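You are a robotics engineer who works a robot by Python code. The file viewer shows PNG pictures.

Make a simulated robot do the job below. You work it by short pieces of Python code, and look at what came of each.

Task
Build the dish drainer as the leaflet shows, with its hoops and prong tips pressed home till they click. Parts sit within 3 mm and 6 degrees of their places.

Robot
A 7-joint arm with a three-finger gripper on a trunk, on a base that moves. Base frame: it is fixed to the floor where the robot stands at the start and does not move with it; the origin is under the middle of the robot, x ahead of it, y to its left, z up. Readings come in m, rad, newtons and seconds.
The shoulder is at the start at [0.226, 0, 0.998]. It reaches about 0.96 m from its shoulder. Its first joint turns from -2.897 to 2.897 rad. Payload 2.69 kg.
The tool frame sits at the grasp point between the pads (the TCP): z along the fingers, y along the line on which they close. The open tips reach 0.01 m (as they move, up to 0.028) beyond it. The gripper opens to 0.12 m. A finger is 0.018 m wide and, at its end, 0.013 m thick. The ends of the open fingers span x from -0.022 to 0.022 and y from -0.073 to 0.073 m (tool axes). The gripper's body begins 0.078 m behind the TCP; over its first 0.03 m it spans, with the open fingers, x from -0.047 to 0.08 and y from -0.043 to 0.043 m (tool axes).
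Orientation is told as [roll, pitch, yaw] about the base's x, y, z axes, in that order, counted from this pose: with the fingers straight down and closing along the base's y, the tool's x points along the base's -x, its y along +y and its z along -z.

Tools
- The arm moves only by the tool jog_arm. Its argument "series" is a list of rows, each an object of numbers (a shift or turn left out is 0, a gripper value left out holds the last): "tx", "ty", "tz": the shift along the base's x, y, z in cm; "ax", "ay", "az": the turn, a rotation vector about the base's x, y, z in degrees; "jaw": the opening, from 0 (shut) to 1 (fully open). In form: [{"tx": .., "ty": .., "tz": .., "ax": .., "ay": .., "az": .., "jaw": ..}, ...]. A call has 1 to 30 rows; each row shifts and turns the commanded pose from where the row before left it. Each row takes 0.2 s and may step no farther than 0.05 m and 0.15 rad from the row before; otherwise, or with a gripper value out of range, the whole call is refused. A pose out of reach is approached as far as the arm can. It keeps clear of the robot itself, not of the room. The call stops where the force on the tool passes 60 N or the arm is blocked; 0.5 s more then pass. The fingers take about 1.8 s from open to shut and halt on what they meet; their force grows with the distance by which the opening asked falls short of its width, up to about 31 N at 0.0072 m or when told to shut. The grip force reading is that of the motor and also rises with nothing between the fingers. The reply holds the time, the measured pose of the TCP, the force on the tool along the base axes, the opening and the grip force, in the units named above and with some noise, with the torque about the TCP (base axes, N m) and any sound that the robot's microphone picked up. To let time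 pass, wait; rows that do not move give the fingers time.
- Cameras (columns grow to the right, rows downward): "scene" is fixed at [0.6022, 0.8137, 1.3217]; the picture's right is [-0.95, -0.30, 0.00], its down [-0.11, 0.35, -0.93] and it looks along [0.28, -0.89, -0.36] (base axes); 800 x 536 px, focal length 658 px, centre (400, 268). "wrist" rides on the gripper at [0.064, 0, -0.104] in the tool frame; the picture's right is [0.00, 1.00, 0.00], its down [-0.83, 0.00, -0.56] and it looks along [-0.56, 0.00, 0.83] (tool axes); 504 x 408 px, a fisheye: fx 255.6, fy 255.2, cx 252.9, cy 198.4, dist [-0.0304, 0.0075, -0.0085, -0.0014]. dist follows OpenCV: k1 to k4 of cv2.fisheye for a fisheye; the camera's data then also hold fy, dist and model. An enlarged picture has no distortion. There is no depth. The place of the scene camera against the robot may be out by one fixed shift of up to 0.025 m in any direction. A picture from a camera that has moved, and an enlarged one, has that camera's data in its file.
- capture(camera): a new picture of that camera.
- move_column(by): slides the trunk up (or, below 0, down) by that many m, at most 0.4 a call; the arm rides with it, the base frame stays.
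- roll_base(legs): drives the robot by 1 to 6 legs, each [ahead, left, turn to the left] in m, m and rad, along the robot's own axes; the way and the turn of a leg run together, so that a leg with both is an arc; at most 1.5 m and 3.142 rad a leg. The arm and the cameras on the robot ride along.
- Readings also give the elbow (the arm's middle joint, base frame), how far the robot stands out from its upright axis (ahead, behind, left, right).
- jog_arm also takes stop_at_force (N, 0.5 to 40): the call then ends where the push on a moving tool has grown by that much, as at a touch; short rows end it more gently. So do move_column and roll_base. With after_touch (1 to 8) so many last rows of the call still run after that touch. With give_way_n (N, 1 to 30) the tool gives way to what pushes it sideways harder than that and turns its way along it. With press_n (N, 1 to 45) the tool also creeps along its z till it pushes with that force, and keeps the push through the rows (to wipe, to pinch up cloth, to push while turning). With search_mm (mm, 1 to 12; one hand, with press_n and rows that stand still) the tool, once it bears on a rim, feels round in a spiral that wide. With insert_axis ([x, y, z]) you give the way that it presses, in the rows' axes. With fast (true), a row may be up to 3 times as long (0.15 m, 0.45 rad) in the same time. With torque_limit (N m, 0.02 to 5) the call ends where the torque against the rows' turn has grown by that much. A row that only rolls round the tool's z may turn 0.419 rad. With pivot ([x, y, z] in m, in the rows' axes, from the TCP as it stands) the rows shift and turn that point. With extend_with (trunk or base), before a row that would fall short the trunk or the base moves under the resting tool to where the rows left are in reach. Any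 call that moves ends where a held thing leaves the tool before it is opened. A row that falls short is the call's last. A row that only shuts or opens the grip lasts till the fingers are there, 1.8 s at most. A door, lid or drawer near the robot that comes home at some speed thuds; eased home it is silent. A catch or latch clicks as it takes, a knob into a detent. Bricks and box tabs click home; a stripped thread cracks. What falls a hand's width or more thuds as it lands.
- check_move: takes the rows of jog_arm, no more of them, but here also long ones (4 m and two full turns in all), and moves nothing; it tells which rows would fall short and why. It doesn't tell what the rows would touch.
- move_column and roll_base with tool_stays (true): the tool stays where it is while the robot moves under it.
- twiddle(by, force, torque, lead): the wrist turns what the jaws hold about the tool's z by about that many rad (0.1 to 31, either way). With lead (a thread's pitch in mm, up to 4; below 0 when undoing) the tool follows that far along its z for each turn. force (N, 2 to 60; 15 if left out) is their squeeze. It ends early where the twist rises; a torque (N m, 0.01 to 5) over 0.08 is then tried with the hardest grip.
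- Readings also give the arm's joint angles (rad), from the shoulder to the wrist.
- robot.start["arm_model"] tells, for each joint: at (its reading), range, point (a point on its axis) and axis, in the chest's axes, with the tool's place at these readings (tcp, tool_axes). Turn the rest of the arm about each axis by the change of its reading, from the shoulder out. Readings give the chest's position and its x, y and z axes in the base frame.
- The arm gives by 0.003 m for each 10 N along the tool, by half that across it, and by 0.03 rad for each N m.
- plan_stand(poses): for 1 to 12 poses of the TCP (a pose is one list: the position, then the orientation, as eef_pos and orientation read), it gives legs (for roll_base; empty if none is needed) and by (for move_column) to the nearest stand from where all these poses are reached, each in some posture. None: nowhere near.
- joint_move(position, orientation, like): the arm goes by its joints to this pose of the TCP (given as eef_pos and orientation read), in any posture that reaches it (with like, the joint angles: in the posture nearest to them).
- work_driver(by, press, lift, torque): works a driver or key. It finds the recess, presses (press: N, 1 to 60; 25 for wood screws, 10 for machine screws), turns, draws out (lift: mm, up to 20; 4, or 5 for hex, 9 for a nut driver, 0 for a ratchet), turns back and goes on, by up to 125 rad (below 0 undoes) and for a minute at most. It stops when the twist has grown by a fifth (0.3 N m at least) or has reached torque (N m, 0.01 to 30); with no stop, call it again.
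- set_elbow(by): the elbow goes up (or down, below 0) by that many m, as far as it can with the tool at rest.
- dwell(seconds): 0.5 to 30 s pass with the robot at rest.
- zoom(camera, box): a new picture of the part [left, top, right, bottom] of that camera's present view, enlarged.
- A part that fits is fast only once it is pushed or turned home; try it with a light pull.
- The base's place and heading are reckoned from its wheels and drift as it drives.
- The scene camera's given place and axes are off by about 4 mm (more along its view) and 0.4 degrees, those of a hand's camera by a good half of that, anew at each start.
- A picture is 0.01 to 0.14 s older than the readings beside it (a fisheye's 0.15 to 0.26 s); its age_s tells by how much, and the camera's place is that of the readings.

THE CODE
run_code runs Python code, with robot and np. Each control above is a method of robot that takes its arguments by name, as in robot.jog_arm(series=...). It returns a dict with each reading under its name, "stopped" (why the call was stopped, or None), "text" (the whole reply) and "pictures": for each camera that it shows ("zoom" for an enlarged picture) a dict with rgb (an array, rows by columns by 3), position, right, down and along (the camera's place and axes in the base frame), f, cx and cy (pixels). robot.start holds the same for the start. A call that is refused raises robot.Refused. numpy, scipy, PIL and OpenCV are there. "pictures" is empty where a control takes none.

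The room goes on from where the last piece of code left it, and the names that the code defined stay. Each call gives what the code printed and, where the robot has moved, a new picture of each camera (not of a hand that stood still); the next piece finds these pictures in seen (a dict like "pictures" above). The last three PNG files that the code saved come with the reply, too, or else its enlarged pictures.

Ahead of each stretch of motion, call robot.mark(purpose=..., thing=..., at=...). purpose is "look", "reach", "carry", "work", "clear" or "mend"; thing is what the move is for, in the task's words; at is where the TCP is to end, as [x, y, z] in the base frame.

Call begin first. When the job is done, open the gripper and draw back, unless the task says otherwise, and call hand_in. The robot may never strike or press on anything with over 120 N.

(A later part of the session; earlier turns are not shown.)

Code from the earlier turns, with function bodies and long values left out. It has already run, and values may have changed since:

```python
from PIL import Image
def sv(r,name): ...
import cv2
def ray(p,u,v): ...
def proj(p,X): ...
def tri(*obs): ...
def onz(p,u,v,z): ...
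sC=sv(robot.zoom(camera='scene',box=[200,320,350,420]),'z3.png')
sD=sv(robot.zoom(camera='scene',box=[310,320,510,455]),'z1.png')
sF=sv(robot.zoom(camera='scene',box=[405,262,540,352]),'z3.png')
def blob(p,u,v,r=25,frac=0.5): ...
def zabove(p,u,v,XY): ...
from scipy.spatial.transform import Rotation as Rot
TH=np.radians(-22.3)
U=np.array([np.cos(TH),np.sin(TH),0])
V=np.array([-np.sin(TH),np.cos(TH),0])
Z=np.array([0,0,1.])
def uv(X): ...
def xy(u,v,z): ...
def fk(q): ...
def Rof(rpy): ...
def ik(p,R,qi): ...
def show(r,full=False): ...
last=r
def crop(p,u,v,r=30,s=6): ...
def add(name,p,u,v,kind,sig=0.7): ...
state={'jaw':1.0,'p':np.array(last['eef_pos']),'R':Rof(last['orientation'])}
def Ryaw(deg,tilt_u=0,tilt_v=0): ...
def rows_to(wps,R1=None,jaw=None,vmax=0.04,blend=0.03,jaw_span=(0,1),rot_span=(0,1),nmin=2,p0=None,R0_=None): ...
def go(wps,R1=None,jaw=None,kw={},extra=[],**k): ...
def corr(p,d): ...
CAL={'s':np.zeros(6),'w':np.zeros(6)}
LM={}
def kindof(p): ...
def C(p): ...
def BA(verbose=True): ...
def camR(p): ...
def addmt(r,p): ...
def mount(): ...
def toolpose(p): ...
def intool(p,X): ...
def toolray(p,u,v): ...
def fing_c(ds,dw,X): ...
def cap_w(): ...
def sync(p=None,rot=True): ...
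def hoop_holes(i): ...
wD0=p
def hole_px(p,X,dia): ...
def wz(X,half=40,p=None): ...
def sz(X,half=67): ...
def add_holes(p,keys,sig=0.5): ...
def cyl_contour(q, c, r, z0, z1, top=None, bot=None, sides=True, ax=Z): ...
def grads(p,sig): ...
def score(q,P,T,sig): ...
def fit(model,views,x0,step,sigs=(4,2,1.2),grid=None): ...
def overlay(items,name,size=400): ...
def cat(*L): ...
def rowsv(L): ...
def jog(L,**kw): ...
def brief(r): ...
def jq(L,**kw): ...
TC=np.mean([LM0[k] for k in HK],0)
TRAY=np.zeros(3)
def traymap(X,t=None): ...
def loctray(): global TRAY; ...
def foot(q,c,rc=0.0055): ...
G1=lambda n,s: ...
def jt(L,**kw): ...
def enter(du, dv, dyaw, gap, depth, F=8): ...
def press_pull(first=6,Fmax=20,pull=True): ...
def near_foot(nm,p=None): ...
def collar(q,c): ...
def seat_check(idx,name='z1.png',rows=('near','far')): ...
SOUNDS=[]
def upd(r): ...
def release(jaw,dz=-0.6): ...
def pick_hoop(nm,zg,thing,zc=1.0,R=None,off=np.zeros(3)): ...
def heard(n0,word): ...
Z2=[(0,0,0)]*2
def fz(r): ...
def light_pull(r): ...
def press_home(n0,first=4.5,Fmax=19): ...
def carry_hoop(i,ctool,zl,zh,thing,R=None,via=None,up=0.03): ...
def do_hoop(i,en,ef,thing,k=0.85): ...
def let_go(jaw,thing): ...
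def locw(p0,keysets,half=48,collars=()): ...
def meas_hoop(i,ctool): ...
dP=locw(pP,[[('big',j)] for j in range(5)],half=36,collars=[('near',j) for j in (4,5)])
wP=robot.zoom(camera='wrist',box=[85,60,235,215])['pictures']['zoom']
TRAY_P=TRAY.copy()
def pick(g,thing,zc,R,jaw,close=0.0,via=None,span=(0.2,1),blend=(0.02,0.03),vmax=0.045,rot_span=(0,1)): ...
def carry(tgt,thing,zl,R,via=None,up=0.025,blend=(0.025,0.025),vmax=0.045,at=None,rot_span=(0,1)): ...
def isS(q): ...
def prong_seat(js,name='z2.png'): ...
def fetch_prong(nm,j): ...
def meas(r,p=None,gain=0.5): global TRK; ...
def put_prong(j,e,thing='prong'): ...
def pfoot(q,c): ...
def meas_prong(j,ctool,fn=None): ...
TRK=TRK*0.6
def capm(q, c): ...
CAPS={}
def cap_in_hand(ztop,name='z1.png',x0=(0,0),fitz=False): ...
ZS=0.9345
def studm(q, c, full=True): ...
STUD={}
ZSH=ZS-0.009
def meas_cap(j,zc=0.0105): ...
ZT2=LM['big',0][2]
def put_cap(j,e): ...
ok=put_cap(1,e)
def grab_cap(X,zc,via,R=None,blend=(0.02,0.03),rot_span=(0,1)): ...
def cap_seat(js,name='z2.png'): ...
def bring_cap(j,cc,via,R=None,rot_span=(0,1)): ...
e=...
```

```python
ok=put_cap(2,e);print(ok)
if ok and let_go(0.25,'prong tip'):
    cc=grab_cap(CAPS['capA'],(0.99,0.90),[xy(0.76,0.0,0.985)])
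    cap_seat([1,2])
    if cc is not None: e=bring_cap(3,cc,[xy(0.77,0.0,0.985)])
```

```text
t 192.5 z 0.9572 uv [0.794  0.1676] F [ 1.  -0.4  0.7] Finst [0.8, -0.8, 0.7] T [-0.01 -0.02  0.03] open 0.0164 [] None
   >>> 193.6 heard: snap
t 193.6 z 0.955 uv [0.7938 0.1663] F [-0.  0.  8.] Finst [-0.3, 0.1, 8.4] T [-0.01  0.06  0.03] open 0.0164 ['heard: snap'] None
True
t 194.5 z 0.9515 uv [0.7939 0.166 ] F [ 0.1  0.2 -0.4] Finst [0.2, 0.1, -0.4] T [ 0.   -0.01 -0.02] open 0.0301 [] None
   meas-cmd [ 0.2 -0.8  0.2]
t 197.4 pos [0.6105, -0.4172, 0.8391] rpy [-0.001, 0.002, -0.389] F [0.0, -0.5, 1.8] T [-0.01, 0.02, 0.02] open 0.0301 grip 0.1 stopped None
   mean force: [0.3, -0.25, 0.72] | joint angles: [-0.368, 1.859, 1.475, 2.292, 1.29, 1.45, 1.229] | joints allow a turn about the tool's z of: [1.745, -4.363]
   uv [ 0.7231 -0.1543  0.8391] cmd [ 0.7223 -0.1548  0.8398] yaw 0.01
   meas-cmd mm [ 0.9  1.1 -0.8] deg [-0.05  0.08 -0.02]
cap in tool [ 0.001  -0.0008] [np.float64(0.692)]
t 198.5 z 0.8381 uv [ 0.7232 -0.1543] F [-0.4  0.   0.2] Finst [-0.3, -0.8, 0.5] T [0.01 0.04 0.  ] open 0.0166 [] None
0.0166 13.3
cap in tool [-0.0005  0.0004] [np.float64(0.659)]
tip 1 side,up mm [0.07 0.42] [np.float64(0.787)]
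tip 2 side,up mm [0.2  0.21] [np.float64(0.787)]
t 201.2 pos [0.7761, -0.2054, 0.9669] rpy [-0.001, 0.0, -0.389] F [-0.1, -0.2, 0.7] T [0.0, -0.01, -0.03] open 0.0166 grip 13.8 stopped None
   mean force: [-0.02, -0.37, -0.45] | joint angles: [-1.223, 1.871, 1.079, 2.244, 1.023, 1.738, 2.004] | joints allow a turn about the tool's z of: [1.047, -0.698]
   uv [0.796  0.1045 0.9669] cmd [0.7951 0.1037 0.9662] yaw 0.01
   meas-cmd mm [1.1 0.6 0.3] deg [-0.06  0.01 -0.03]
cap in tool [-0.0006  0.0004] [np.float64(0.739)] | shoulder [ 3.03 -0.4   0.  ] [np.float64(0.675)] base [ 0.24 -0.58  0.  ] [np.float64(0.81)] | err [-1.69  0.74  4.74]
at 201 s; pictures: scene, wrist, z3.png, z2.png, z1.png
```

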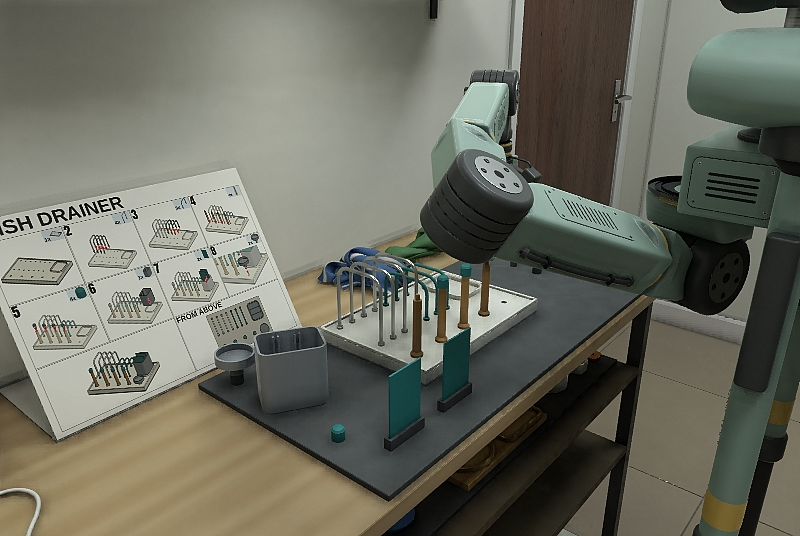

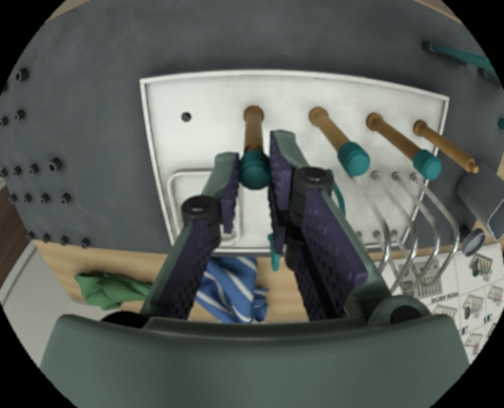

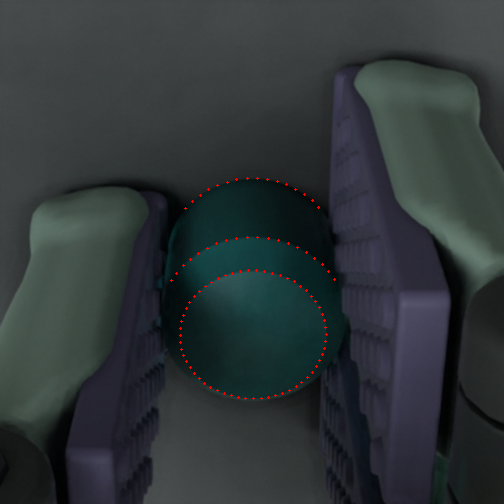

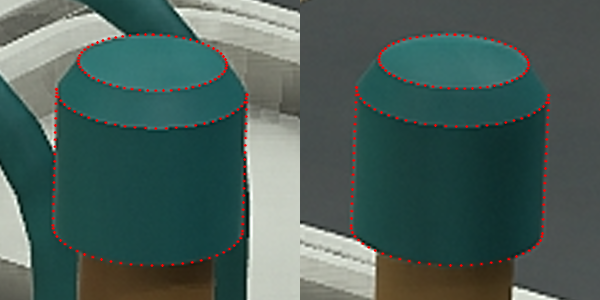

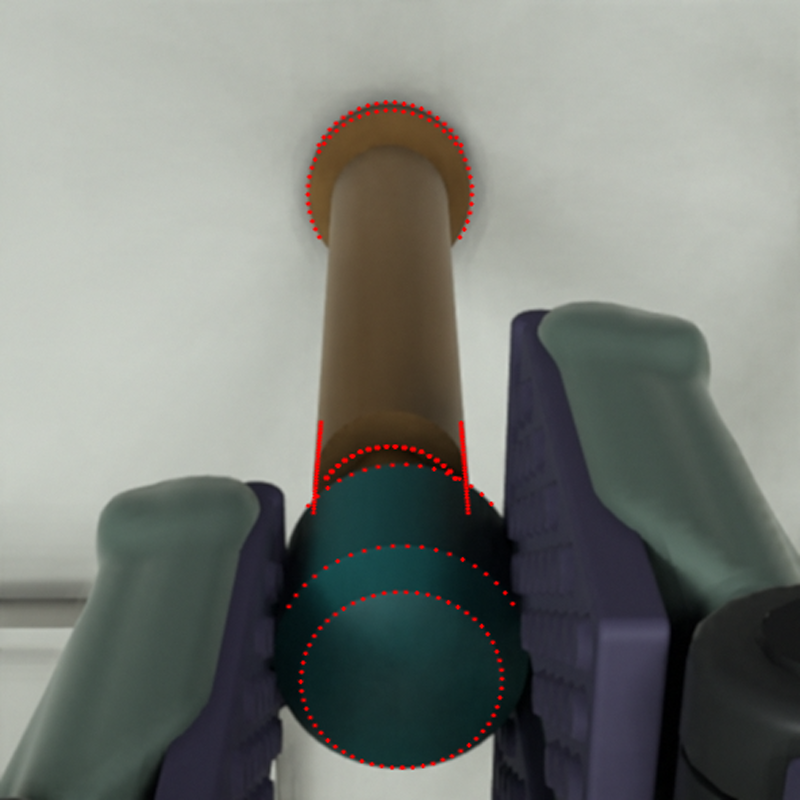

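```python
ok=put_cap(3,np.array([1.3,0.8,4.7]));print(ok)
q=C(sz(xy(0.76,0.493,0.82)[None],40))
fn=lambda q,c:cat(cyl_contour(q,c,0.007,0,0,top=[(-180,180)],sides=False),cyl_contour(q,c,0.009,-0.017,-0.003,top=[(-90,90)],bot=[(-85,85)]))
y,sc=fit(lambda q,y:fn(q,np.r_[y,0.8288]),[q],xy(0.7606,0.4933,0)[:2],[.001]*2,sigs=(3,2,1.2));CAPS['capD']=np.r_[y,0.8288];print(uv(CAPS['capD']),sc)
X,e_=tri((C(wD0),425.5,14),(q,*proj(q,CAPS['capD'])[0]));print(uv(X),e_)
q=C(sD)
for nm,b,t in [('div2 left',(319,470),(319,224)),('div2 right',(441,385),(442,151)),('div1 left',(530,321),(537,92)),('div1 right',(633,250),(640,30))]:
    B=onz(q,*b,0.827);print(nm,uv(B),uv(zabove(q,*t,B)))
print('holder',uv(onz(q,324,522,0.812)),uv(zabove(q,324,479,onz(q,324,522,0.812))))
q=C(sC)
B=onz(q,365,501,0.812);print('cup',uv(B),uv(zabove(q,345,193,B)))
```

```text
t 203.1 z 0.9559 uv [0.7955 0.1037] F [-0.4  0.5 -1. ] Finst [-0.2, 0.6, -1.0] T [0.03 0.02 0.02] open 0.0166 [] None
   >>> 204.2 heard: snap
t 204.2 z 0.9521 uv [0.7961 0.104 ] F [-0.3  0.6  6.8] Finst [-0.2, 0.4, 6.5] T [0.07 0.03 0.01] open 0.0166 ['heard: snap'] None
True
[0.7605 0.4937 0.8288] [np.float64(0.795)]
[0.7621 0.492  0.8272] [0.0001, 0.0001]
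div2 left [0.6974 0.4671 0.827 ] [0.6972 0.4669 0.9152]
div2 right [0.6967 0.4065 0.827 ] [0.6973 0.4071 0.9142]
div1 left [0.6968 0.3572 0.827 ] [0.6968 0.3572 0.9151]
div1 right [0.6957 0.2965 0.827 ] [0.6967 0.2972 0.9147]
holder [0.6924 0.4707 0.812 ] [0.6923 0.4707 0.8281]
cup [0.8722 0.515  0.812 ] [0.8714 0.5139 0.9004]
at 204 s; pictures: scene, wrist, 663_zoom.png
```

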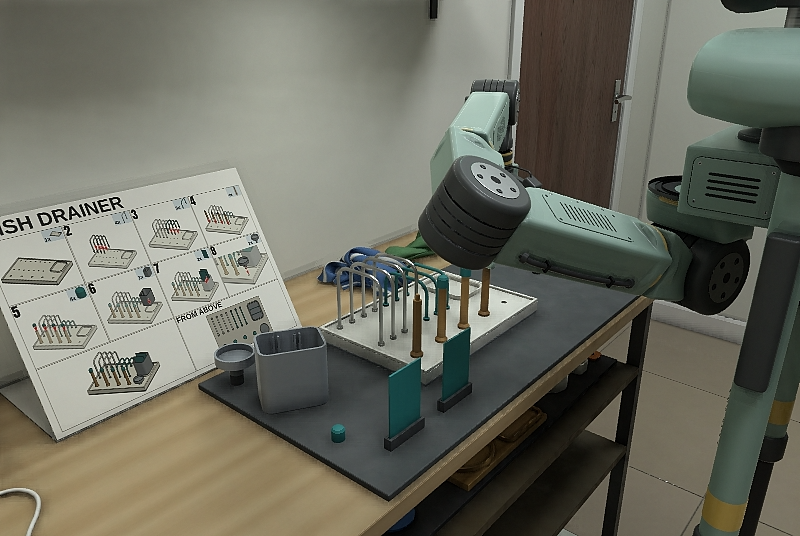

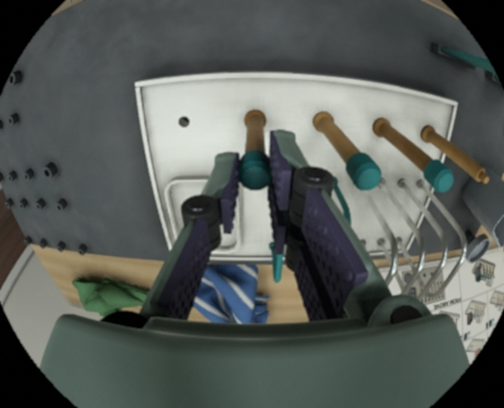

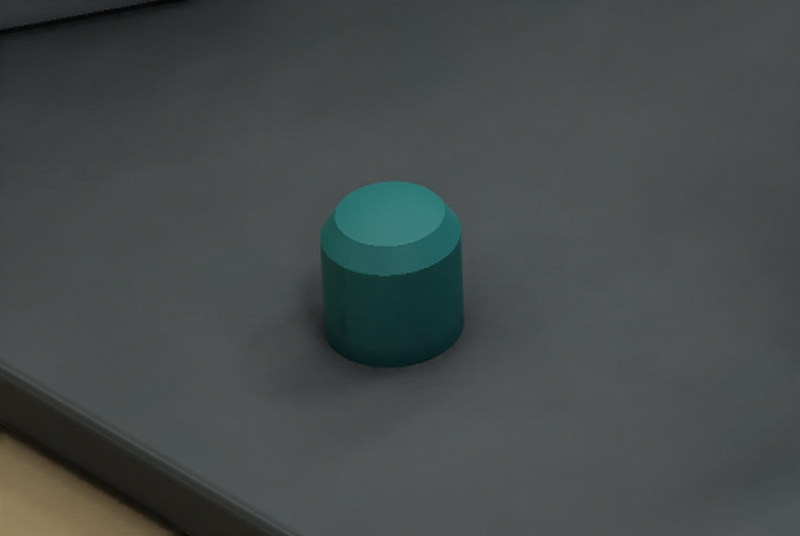

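```python
def meas_cap(j,zc=0.0105):
    p=cap_w();t,R=toolpose(p)
    zt=(t[2]+last['eef_pos'][2]+state['p'][2])/3
    w=C(robot.zoom(camera='wrist',box=[205,95,305,195])['pictures']['zoom']);w['position']=w['position']+(zt-t[2])*Z;t=np.r_[t[:2],zt]
    fc=lambda q,y:cat(cyl_contour(q,t+R@np.r_[y,zc],0.007,0,0,top=[(-180,180)],sides=False,ax=-R[:,2]),cyl_contour(q,t+R@np.r_[y,zc],0.009,-0.017,-0.003,top=[(-60,60)],bot=[(-50,50)],sides=False,ax=-R[:,2]))
    y,s1=fit(fc,[w],[0,0],[.001]*2,sigs=(3,2,1.2),grid=[(a*.0006,b*.0006) for a in range(-5,6) for b in range(-5,6)])
    cb=t+R@np.r_[y,zc+0.017]
    fb=lambda q,x:cyl_contour(q,np.r_[x,ZT2+0.004],0.01,-0.004,0,top=[(-120,120)],bot=[(-60,60)],sides=False)
    xb,s3=fit(fb,[w],STUD[j][:2],[.001]*2,sigs=(2,1.2),grid=[(a*.0004,b*.0004) for a in range(-9,10) for b in range(-9,10)])
    fp=lambda q,x:cyl_contour(q,np.r_[x,ZSH],0.0065,-0.02,0,top=[(-55,55)]*3)
    x,s2=fit(fp,[w],xb,[.001]*2,sigs=(2,1.2),grid=[(a*.0004,b*.0004) for a in range(-2,3) for b in range(-2,3)])
    im=w['rgb'].copy()
    for P in(fc(w,y)[0],fp(w,x)[0],fb(w,xb)[0]):
        for a,b in proj(w,P): cv2.circle(im,(int(a*4),int(b*4)),3,(255,0,0),-1,cv2.LINE_AA,2)
    Image.fromarray(cv2.resize(im,(800,800),interpolation=cv2.INTER_CUBIC)).save('z1.png')
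    e=uv(cb-np.r_[x,ZS])*1000
    print('cap in tool',y,s1,'| shoulder',np.round(uv(np.r_[x,ZS]-STUD[j])*1000,2),s2,'base',np.round(uv(np.r_[xb,ZS]-STUD[j])*1000,2),s3,'| err',e.round(2));return e
if let_go(0.25,'prong tip'):
    X=CAPS['capD']+0.0005*U-0.0005*V
    cc=grab_cap(X,(0.995,0.985),None,R=Ryaw(90),rot_span=(0.04,0.72))
    sv({'pictures':{'zoom':sz(xy(0.76,0.493,0.85)[None],80)}},'z1.png')
    cap_seat([1,2,3])
```

```text
t 204.9 z 0.9527 uv [0.7959 0.1038] F [-0.5  0.9  0. ] Finst [-0.1, 1.0, 0.0] T [ 0.02  0.02 -0.04] open 0.0299 [] None
   meas-cmd [1.3 1.  0.9]
t 209.2 pos [0.8898, 0.1677, 0.8393] rpy [-0.001, 0.002, 1.183] F [-0.1, 1.2, 0.2] T [-0.02, 0.02, 0.0] open 0.0299 grip 0.0 stopped None
   mean force: [0.2, -0.31, -0.44] | joint angles: [-1.883, 1.737, 1.504, 1.862, 1.391, 1.583, 1.592] | joints allow a turn about the tool's z of: [1.396, -2.793]
   uv [0.7596 0.4928 0.8393] cmd [0.761  0.4932 0.8398] yaw 90.08
   meas-cmd mm [-1.6 -1.2 -0.1] deg [-0.12 -0.05 -0.  ]
cap in tool [-0.0035  0.0005] [np.float64(0.645)]
t 210.3 z 0.8387 uv [0.7591 0.4932] F [-0.5  0.   0.2] Finst [-0.3, -0.5, 0.8] T [-0.03 -0.02  0.  ] open 0.0168 [] None
0.0168 14.1
cap in tool [-0.0006  0.0004] [np.float64(0.591)]
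z1.png (536, 800, 3)
tip 1 side,up mm [-7.32 10.29] [np.float64(0.268)]
tip 2 side,up mm [10.79  2.8 ] [np.float64(0.172)]
tip 3 side,up mm [-5.48  5.57] [np.float64(0.131)]
at 210 s; pictures: scene, wrist, z3.png, z1.png, z2.png
```

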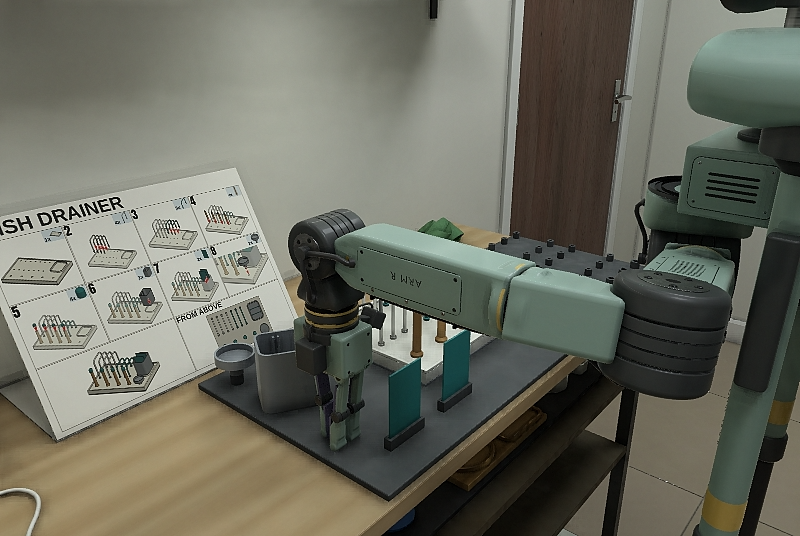

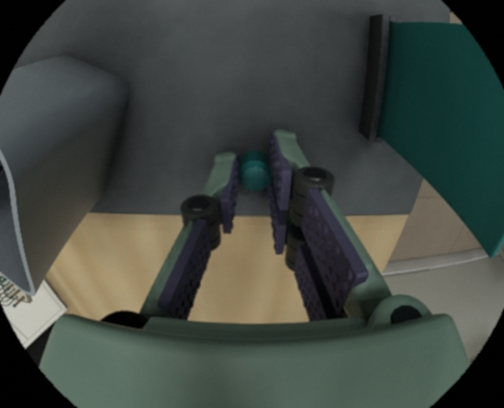

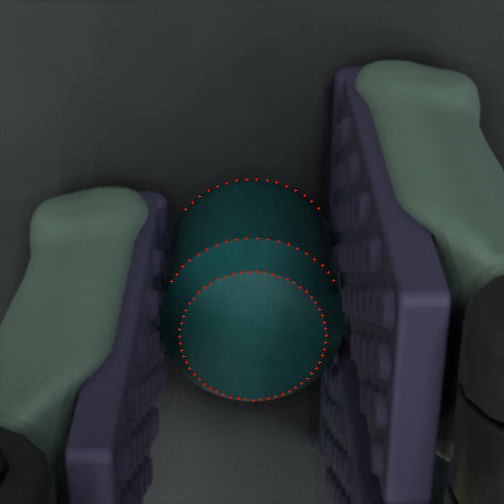

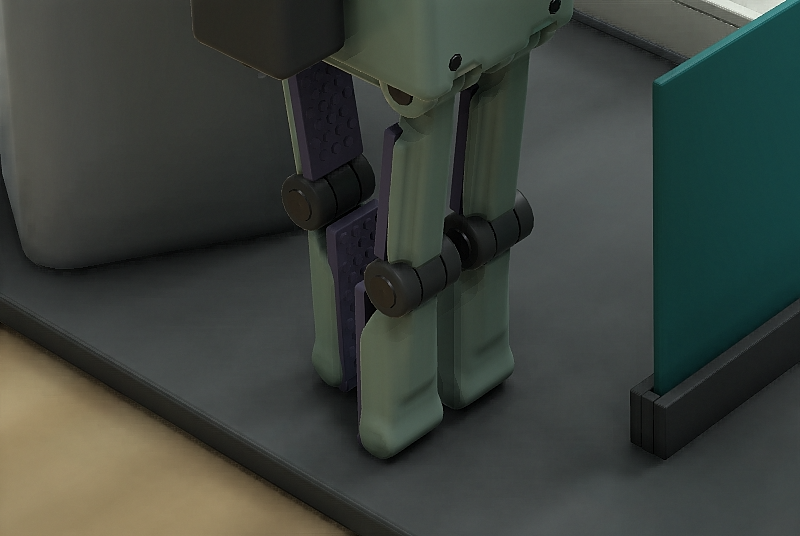

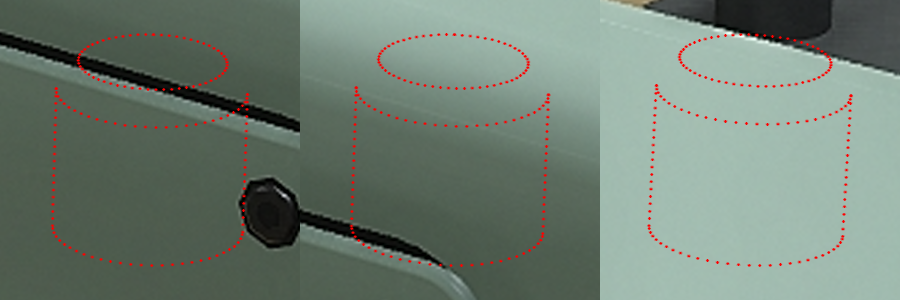

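```python
R90=Ryaw(90)
tgt=STUD[0]-R90@cc;tgt[2]=ZS+cc[2]+0.017+0.0045
r=carry(tgt,'prong tip',0.992,R90,up=0.024,blend=(0.07,0.02),at=tgt-0.0135*Z)
if r: e=meas_cap(0,cc[2])
pQ=cap_w()
wQ1=sv(robot.zoom(camera='wrist',box=[110,175,230,295]),'z2.png')
wQ2=sv(robot.zoom(camera='wrist',box=[310,90,460,260]),'z3.png')
```

```text
t 213.0 pos [0.8462, -0.034, 0.9636] rpy [-0.003, 0.004, 1.183] F [0.4, -0.2, 0.2] T [0.02, 0.0, -0.01] open 0.0168 grip 13.4 stopped None
   mean force: [0.29, 0.16, -0.1] | joint angles: [-1.672, 1.895, 1.176, 2.107, 1.086, 1.717, 1.042] | joints allow a turn about the tool's z of: [2.094, -0.349]
   uv [0.7958 0.2896 0.9636] cmd [0.7952 0.2897 0.966 ] yaw 90.08
   meas-cmd mm [ 0.2 -0.7 -2.1] deg [-0.19 -0.1   0.01]
cap in tool [-0.0005  0.0004] [np.float64(0.627)] | shoulder [-2.51  0.66  0.  ] [np.float64(0.567)] base [-2.47  0.57  0.  ] [np.float64(0.803)] | err [ 2.35 -2.16  2.94]
z2.png (504, 504, 3)
z3.png (504, 504, 3)
at 213 s; pictures: scene, wrist, z1.png, z2.png, z3.png
```

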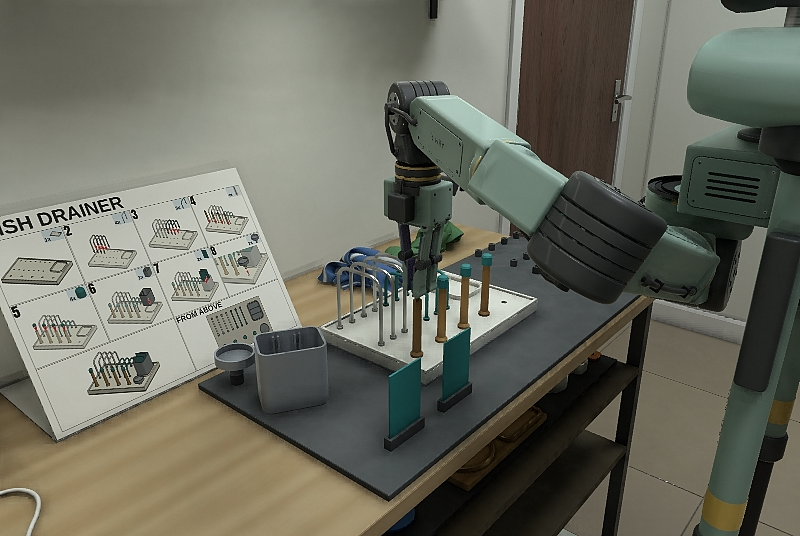

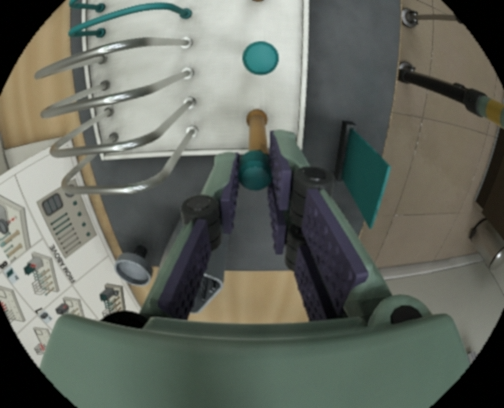

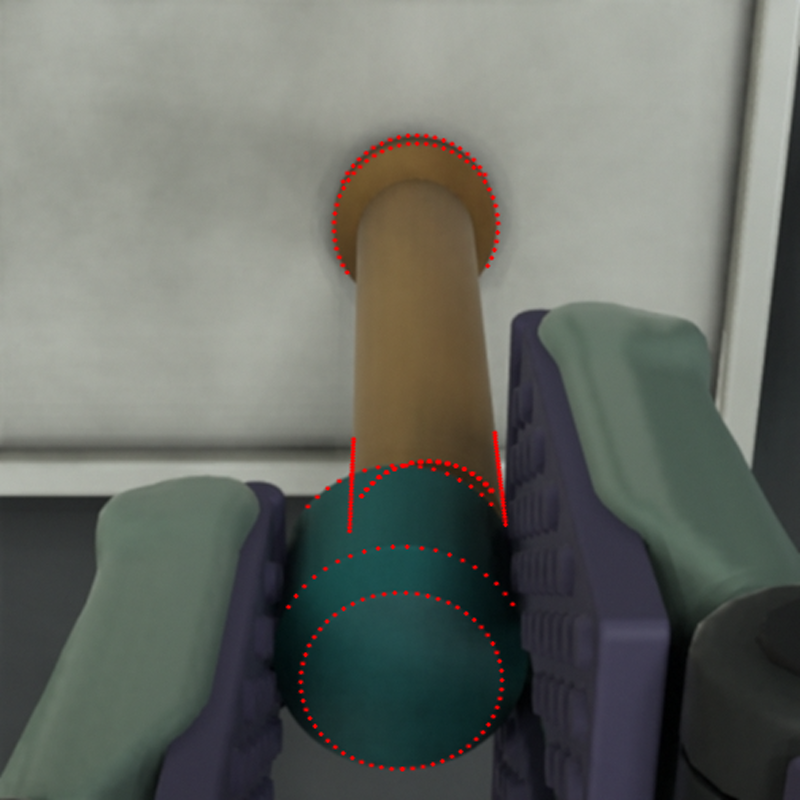

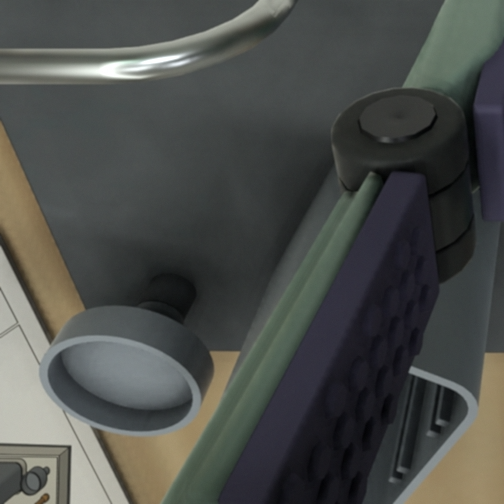

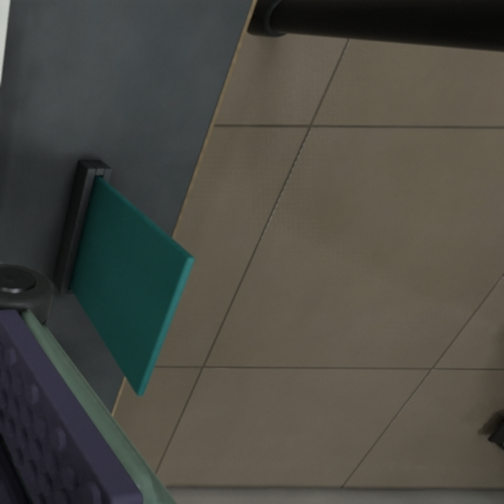

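```python
z=sz(STUD[0][None]+0.005*Z,40);q=C(z)
im=z['rgb'].copy()
for P,col in((studm(q,STUD[0])[0],(255,0,0)),(cyl_contour(q,STUD[0]+xy(*e)/1000+0.017*Z,0.009,-0.017,-0.003,top=[(-90,90)],bot=[(-90,90)])[0],(255,255,0))):
    for a,b in proj(q,P): cv2.circle(im,(int(a),int(b)),1,col,-1)
Image.fromarray(im).save('z1.png')
loctray();cap_seat([1,2,3]);prong_seat(range(4),'z3.png')
```

```text
tray n 1 shift mm [-1.56  0.77] deg 0.493 med res 0.0
tip 1 side,up mm [-0.19  0.42] [np.float64(0.825)]
tip 2 side,up mm [0.21 0.2 ] [np.float64(0.835)]
tip 3 side,up mm [-0.2   0.46] [np.float64(0.839)]
prong 0 side,up mm [0.42 0.05] [np.float64(0.928)]
prong 1 side,up mm [0.11 0.04] [np.float64(0.897)]
prong 2 side,up mm [-0.12 -0.23] [np.float64(0.894)]
prong 3 side,up mm [-0.09  0.19] [np.float64(0.973)]
at 213 s; pictures: z1.png, z2.png, z3.png
```

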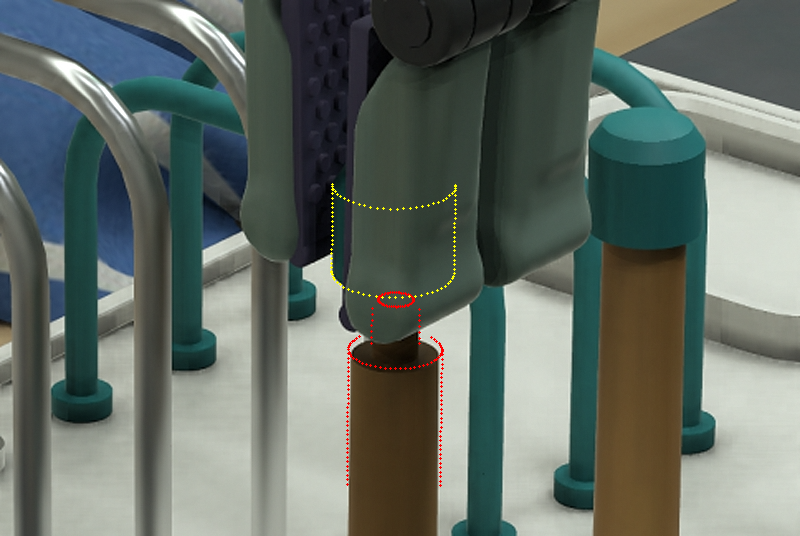

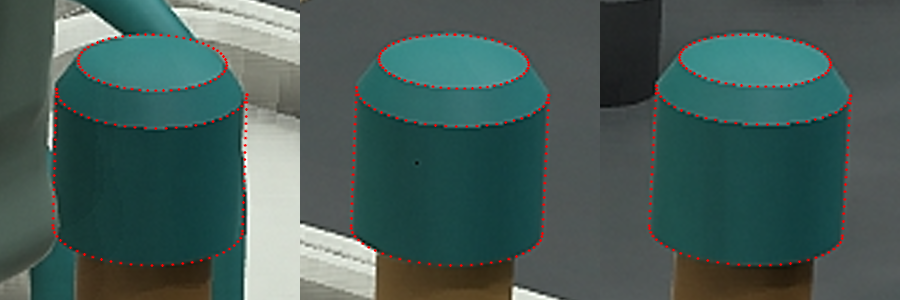

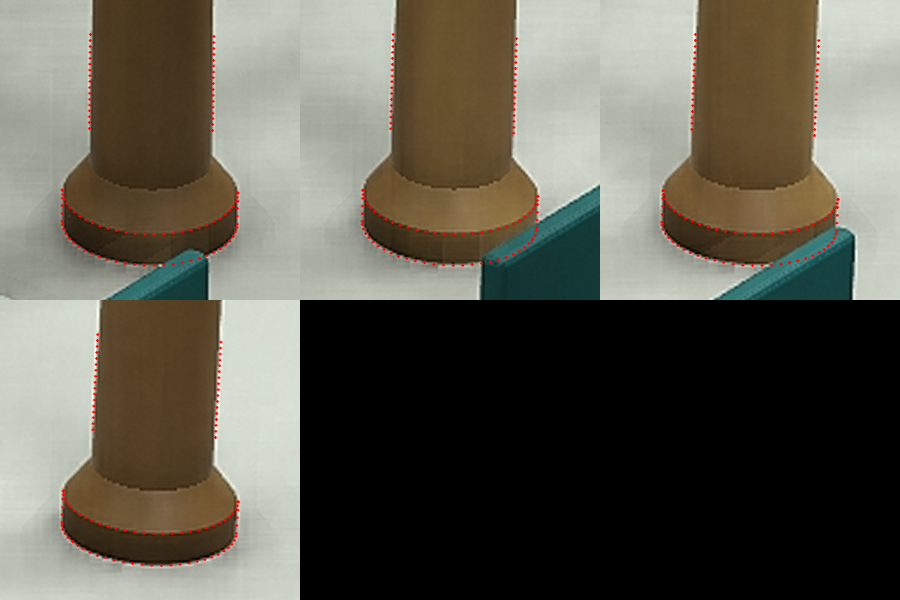

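```python
n0=len(SOUNDS);c=-(e-0.4*TRK)
robot.mark(purpose='work',thing='prong tip',at=list(state['p']-Z*0.013))
r=jt([(c[0]*.7,c[1]*.7,0),(c[0]*.3,c[1]*.3,-1.0)]+[(0,0,-1.7)]*6,stop_at_force=7)
if not r['stopped'] or heard(n0,'snap'):
    r=jt([(0,0,-1.3 if not heard(n0,'snap') else -0.7)]*3+Z2)
    if not heard(n0,'snap') and fz(r)<9: r=jt([(0,0,-1.0)]*2+Z2)
print(heard(n0,'snap'))
def rrect(c,yaw,a,b,rad,n=10):
    # rounded rectangle, half sizes a (along yaw) and b, in the table frame
    P=[];T=[];ca,sa=np.cos(TH+yaw),np.sin(TH+yaw);ex=np.array([ca,sa,0]);ey=np.array([-sa,ca,0])
    for k,(sx,sy) in enumerate([(1,1),(-1,1),(-1,-1),(1,-1)]):
        for t in np.linspace(0,np.pi/2,6)+k*np.pi/2:
            P.append(c+ex*(sx*(a-rad)+rad*np.cos(t))+ey*(sy*(b-rad)+rad*np.sin(t)));T.append(-ex*np.sin(t)+ey*np.cos(t))
    for s in np.linspace(-1,1,n+2)[1:-1]:
        for sg in(-1,1):
            P.append(c+ex*s*(a-rad)+ey*sg*b);T.append(ex);P.append(c+ey*s*(b-rad)+ex*sg*a);T.append(ey)
    return np.array(P),np.array(T)
qC=C(sC)
print([uv(onz(qC,*px,0.902)) for px in[(287,98),(310,178),(365,192),(640,148),(674,122),(640,50),(590,35),(320,73)]])
qF=C(sF);qP=corr(wP,CAL['w']+dP)
print([uv(onz(qP,*px,0.8416)) for px in[(250,116),(114,175),(185,380),(310,452),(433,390),(412,200)]])
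print([uv(onz(qP,*px,0.8416)) for px in[(250,128),(126,175),(197,380),(310,442),(421,390),(400,200)]])
```

```text
t 214.9 z 0.9542 uv [0.7933 0.2901] F [-0.2 -0.7  0.8] Finst [-0.5, -0.6, 0.8] T [-0.02 -0.04 -0.02] open 0.0168 [] None
   >>> 216.0 heard: snap
t 216.0 z 0.9518 uv [0.7916 0.2901] F [0.2 0.2 8. ] Finst [0.9, -0.1, 7.5] T [-0.01 -0.    0.01] open 0.0168 ['heard: snap'] None
True
[array([0.9195, 0.4932, 0.902 ]), array([0.8815, 0.5164, 0.902 ]), array([0.8657, 0.5122, 0.902 ]), array([0.8307, 0.4536, 0.902 ]), array([0.8341, 0.4385, 0.902 ]), array([0.8699, 0.4161, 0.902 ]), array([0.8865, 0.4185, 0.902 ]), array([0.924 , 0.4788, 0.902 ])]
[array([0.8525, 0.0503, 0.8416]), array([0.8667, 0.0101, 0.8416]), array([0.9277, 0.0092, 0.8416]), array([0.9553, 0.0441, 0.8416]), array([0.9303, 0.0896, 0.8416]), array([0.8721, 0.0894, 0.8416])]
[array([0.8552, 0.0496, 0.8416]), array([0.8667, 0.0133, 0.8416]), array([0.9277, 0.0131, 0.8416]), array([0.9511, 0.0449, 0.8416]), array([0.9304, 0.0856, 0.8416]), array([0.8722, 0.0861, 0.8416])]
at 216 s; pictures: scene, wrist
```

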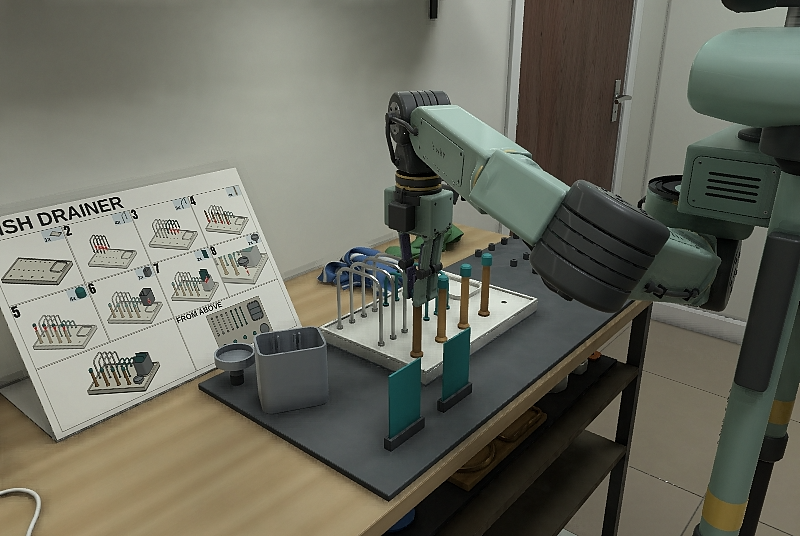

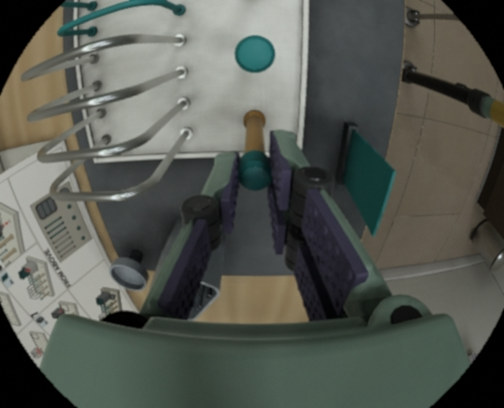

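```python
def cupm(q,y,bottom=True):
    u_,v_,yaw,a,b,rad,zt=y[:7];c=xy(u_,v_,zt);t=y[7] if len(y)>7 else 0.003
    L=[rrect(c,yaw,a,b,rad),rrect(c,yaw,a-t,b-t,rad-t)]
    if bottom:
        P,T=rrect(xy(u_,v_,ZB),yaw,a,b,rad);n=np.cross(T,Z);n*=np.sign(((P-xy(u_,v_,ZB))*n).sum(1))[:,None]
        m=((q['position']-P)*n).sum(1)>0.1*np.linalg.norm(q['position']-P,axis=1);L.append((P[m],T[m]))
    return cat(*L)
ZB=0.812
y0=[0.877,0.466,np.radians(59),0.046,0.035,0.014,0.902,0.003];st=[.001,.001,.02,.001,.001,.002,.001,.0005]
y,sc=fit(cupm,[qC],y0,st,sigs=(6,4,3,2,2,1.2));print('cup',y,np.degrees(y[2]),sc);CUP=y
def pockm(q,y):
    u_,v_,yaw,a,b,rad,zt,t=y;c=xy(u_,v_,zt);return cat(rrect(c,yaw,a,b,rad),rrect(c,yaw,a+t,b+t,rad+t))
def with_tray(q,t):
    # the view moved so that the tray as it stood then falls on the tray as it stands now
    q=dict(q);dR=Rot.from_rotvec([0,0,TRAY[2]-t[2]]);q['position']=dR.apply(q['position']-TC-np.r_[t[:2],0])+TC+np.r_[TRAY[:2],0]
    for k in('right','down','along'): q[k]=dR.apply(q[k])
    return q
v1=with_tray(qP,TRAY_P);v2=with_tray(qF,np.zeros(3))
y,sc=fit(pockm,[v1,v2],[0.903,0.0495,0.005,0.048,0.0363,0.015,0.8416,0.0035],st,sigs=(4,3,2,2,1.2));print('pocket',y,np.degrees(y[2]),sc);POCK=y
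overlay([(qC,cupm(qC,CUP)[0]),(v1,pockm(v1,POCK)[0]),(v2,pockm(v2,POCK)[0])],'z1.png',520)
q=C(wD0);overlay([(q,cupm(q,CUP)[0])],'z2.png',520)
```

```text
cup [0.8779 0.4654 1.0269 0.046  0.0338 0.0136 0.9015 0.003 ] 58.83545193379263 [np.float64(0.89)]
pocket [0.904  0.0529 0.0112 0.0485 0.035  0.0221 0.8425 0.0027] 0.6443699436142826 [np.float64(0.556), np.float64(0.513)]
at 216 s; pictures: z1.png, z2.png
```

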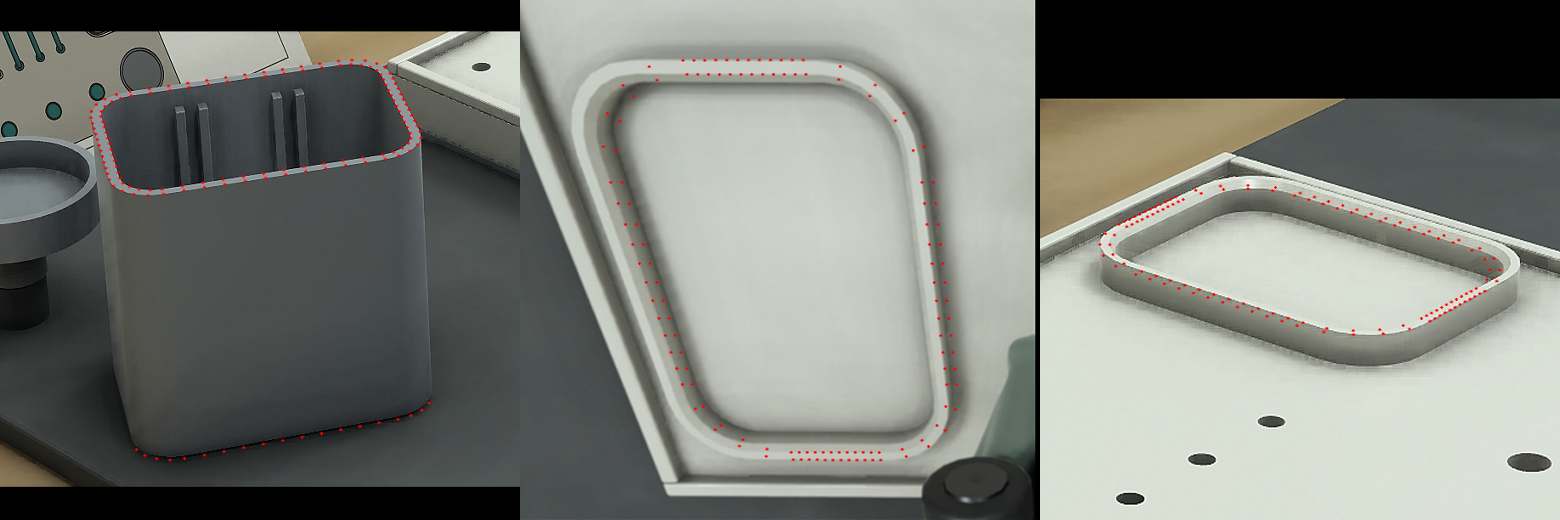

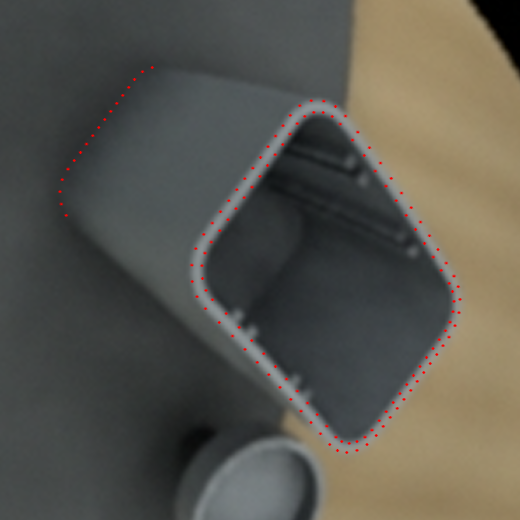

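```python
best=None
for zt in (0.8406,0.8416,0.8426,0.8436):
    y,sc=fit(pockm,[v1,v2],[0.903,0.0497,0.006,0.0478,0.036,0.016,zt,0.0035],np.array(st)*0.5,sigs=(1.6,1.2,1.2));print(y,sc)
    if best is None or sum(sc)>best[0]: best=(sum(sc),y)
POCK=best[1]
overlay([(v1,pockm(v1,POCK)[0]),(v2,pockm(v2,POCK)[0])],'z1.png',700)
```

```text
[0.9035 0.0496 0.0082 0.0465 0.0351 0.0161 0.8413 0.0035] [np.float64(0.543), np.float64(0.459)]
[0.9047 0.0498 0.0046 0.0478 0.0351 0.0175 0.8414 0.0036] [np.float64(0.511), np.float64(0.442)]
[0.904  0.0486 0.0056 0.0485 0.0364 0.0169 0.8426 0.0026] [np.float64(0.582), np.float64(0.561)]
[0.904  0.0486 0.0057 0.0485 0.0364 0.0168 0.8426 0.0026] [np.float64(0.582), np.float64(0.561)]
at 216 s; pictures: z1.png
```

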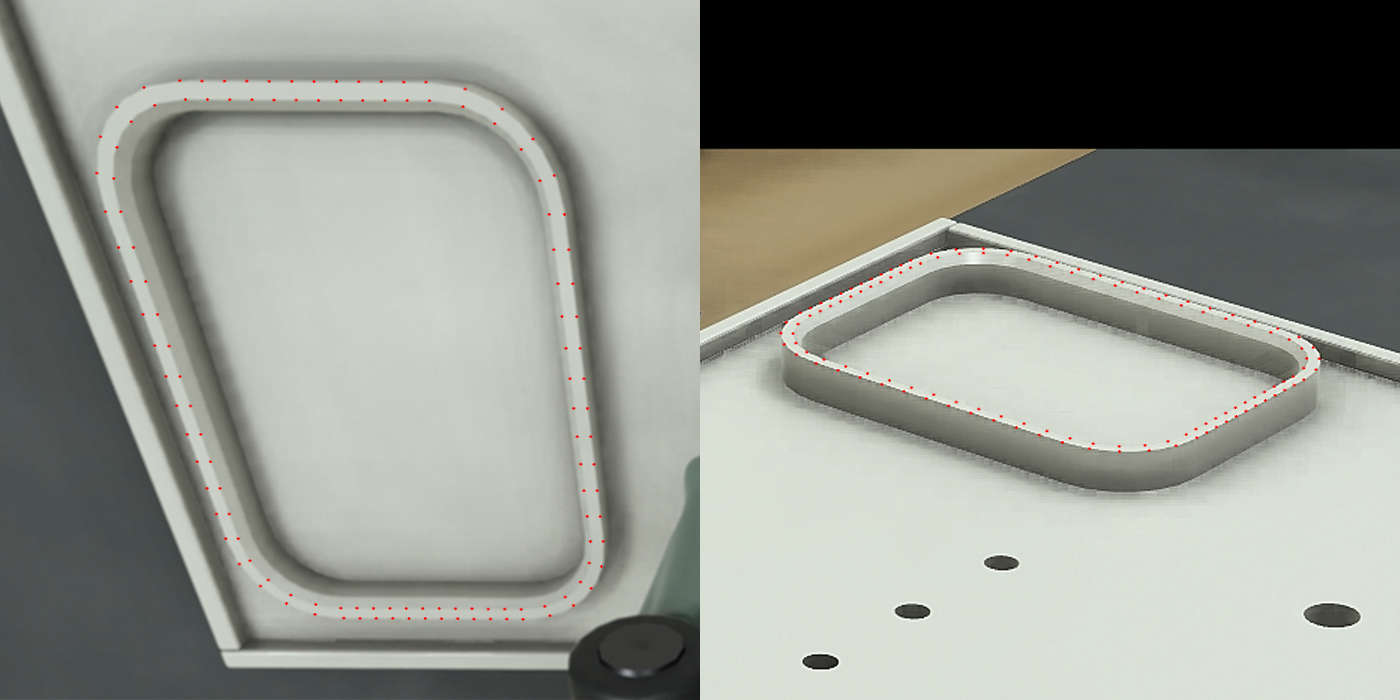

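```python
def yawoff(deg):
    d=xy(-0.00175,-0.00025,0);return Rot.from_rotvec([0,0,np.radians(deg)]).apply(d)-d
if let_go(0.25,'prong tip'):
    yc=np.degrees(CUP[2]);g=xy(CUP[0],CUP[1],0.8915)-yawoff(yc)
    r=pick(g,'cup',(0.998,0.975),Ryaw(yc),0.77,close=0.0,span=(0.18,1),rot_span=(0.1,0.75),blend=(0.015,0.03),vmax=0.04)
    w=sv(robot.zoom(camera='wrist',box=[130,40,380,300]),'z1.png')
```

```text
t 216.7 z 0.95 uv [0.7917 0.2916] F [0.2 1.3 0.4] Finst [0.7, 1.1, 0.4] T [0.01 0.01 0.05] open 0.03 [] None
   meas-cmd [-0.7  0.  -1.3]
t 220.3 pos [0.9895, 0.0988, 0.8932] rpy [0.0, -0.001, 0.64] F [-0.1, 0.5, 1.1] T [0.0, 0.02, -0.01] open 0.0679 grip 30.2 stopped None
   mean force: [-0.04, 0.06, 0.0] | joint angles: [-1.55, 1.782, 1.449, 1.59, 1.358, 1.684, 2.054] | joints allow a turn about the tool's z of: [0.873, -2.443]
   uv [0.878  0.4669 0.8932] cmd [0.8768 0.4668 0.8915] yaw 58.97
   meas-cmd mm [ 0.1 -0.3  1.6] deg [ 0.04 -0.02  0.12]
z1.png (504, 504, 3)
at 220 s; pictures: scene, wrist, z1.png
```

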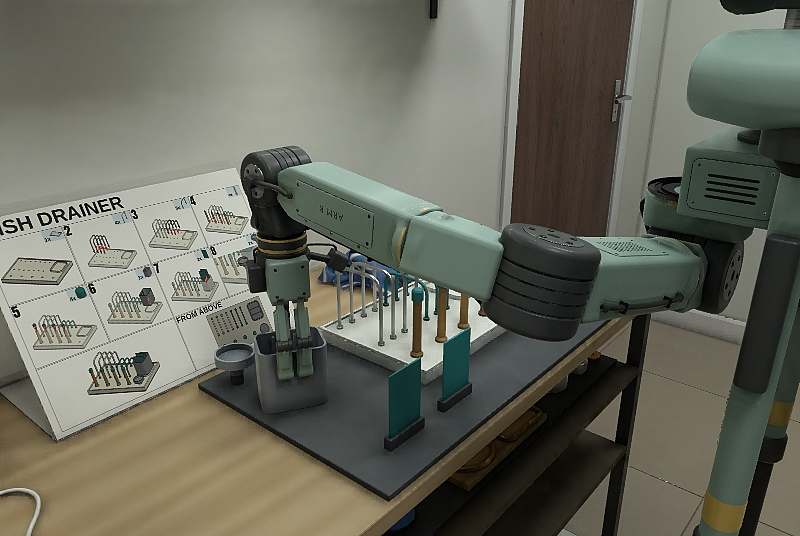

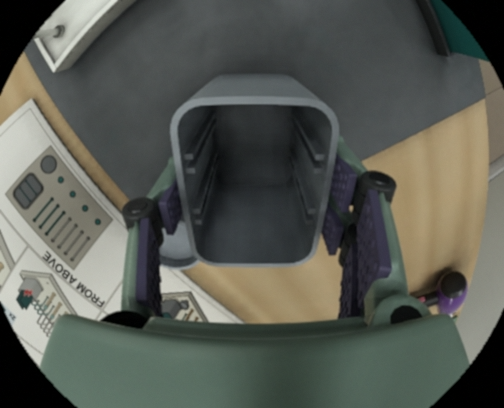

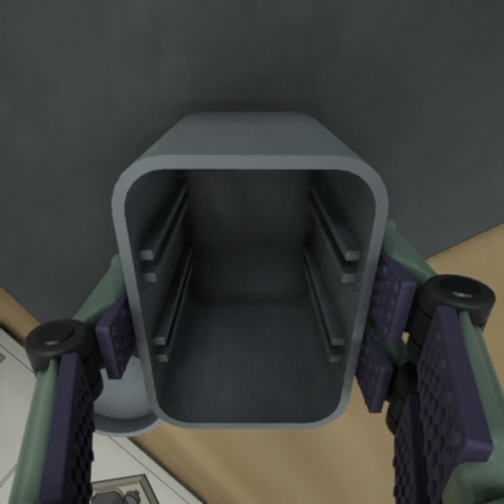

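```python
wK=w;q=C(w);t,R=toolpose(w)
def cup_tool(q,y,t,R):
    c=t+R@np.array([y[0],y[1],y[2]]);yaw=np.arctan2(-R[1,0],-R[0,0])-TH+y[3]
    return cat(rrect(c,yaw,0.046,0.034,0.014),rrect(c,yaw,0.043,0.031,0.011))
y,sc=fit(lambda q,y:cup_tool(q,y,t,R),[q],[0,0,-0.009,0],[.001,.001,.001,.01],sigs=(3,2,1.2),grid=[(a*.001,0,b*.001,0) for a in range(-4,5) for b in range(-3,4)]);print(y,sc);CT=y
overlay([(q,cup_tool(q,y,t,R)[0])],'z2.png',700)
wK2=sv(robot.zoom(camera='wrist',box=[170,130,250,230]),'z3.png')
tgt=xy(POCK[0],POCK[1],0)-Ryaw(0.3)@np.r_[CT[:2],0];tgt[2]=0.8426+0.004+0.090+CT[2]
r=carry(tgt,'cup',1.052,Ryaw(0.3),via=[xy(0.90,0.15,1.052)],up=0.06,blend=(0.04,0.03),at=tgt-0.013*Z,rot_span=(0.15,0.75),vmax=0.04)
wK3=sv(robot.zoom(camera='wrist',box=[180,40,330,160]),'z1.png')
```

```text
[-0.0003 -0.0001 -0.0093  0.0042] [np.float64(0.813)]
z3.png (504, 504, 3)
t 224.6 pos [0.8565, -0.2968, 0.9282] rpy [0.002, 0.0, -0.379] F [-0.2, 0.1, -0.4] T [0.0, 0.01, -0.02] open 0.0679 grip 29.6 stopped None
   mean force: [0.02, -0.1, -0.92] | joint angles: [-0.911, 1.887, 1.342, 1.963, 1.192, 1.653, 2.035] | joints allow a turn about the tool's z of: [1.047, -5.061]
   uv [0.9051 0.0504 0.9282] cmd [0.9037 0.0486 0.9273] yaw 0.58
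   meas-cmd mm [1.5 0.8 0.9] deg [ 0.13 -0.02  0.23]
z1.png (504, 504, 3)
at 225 s; pictures: scene, wrist, z2.png, z3.png, z1.png
```

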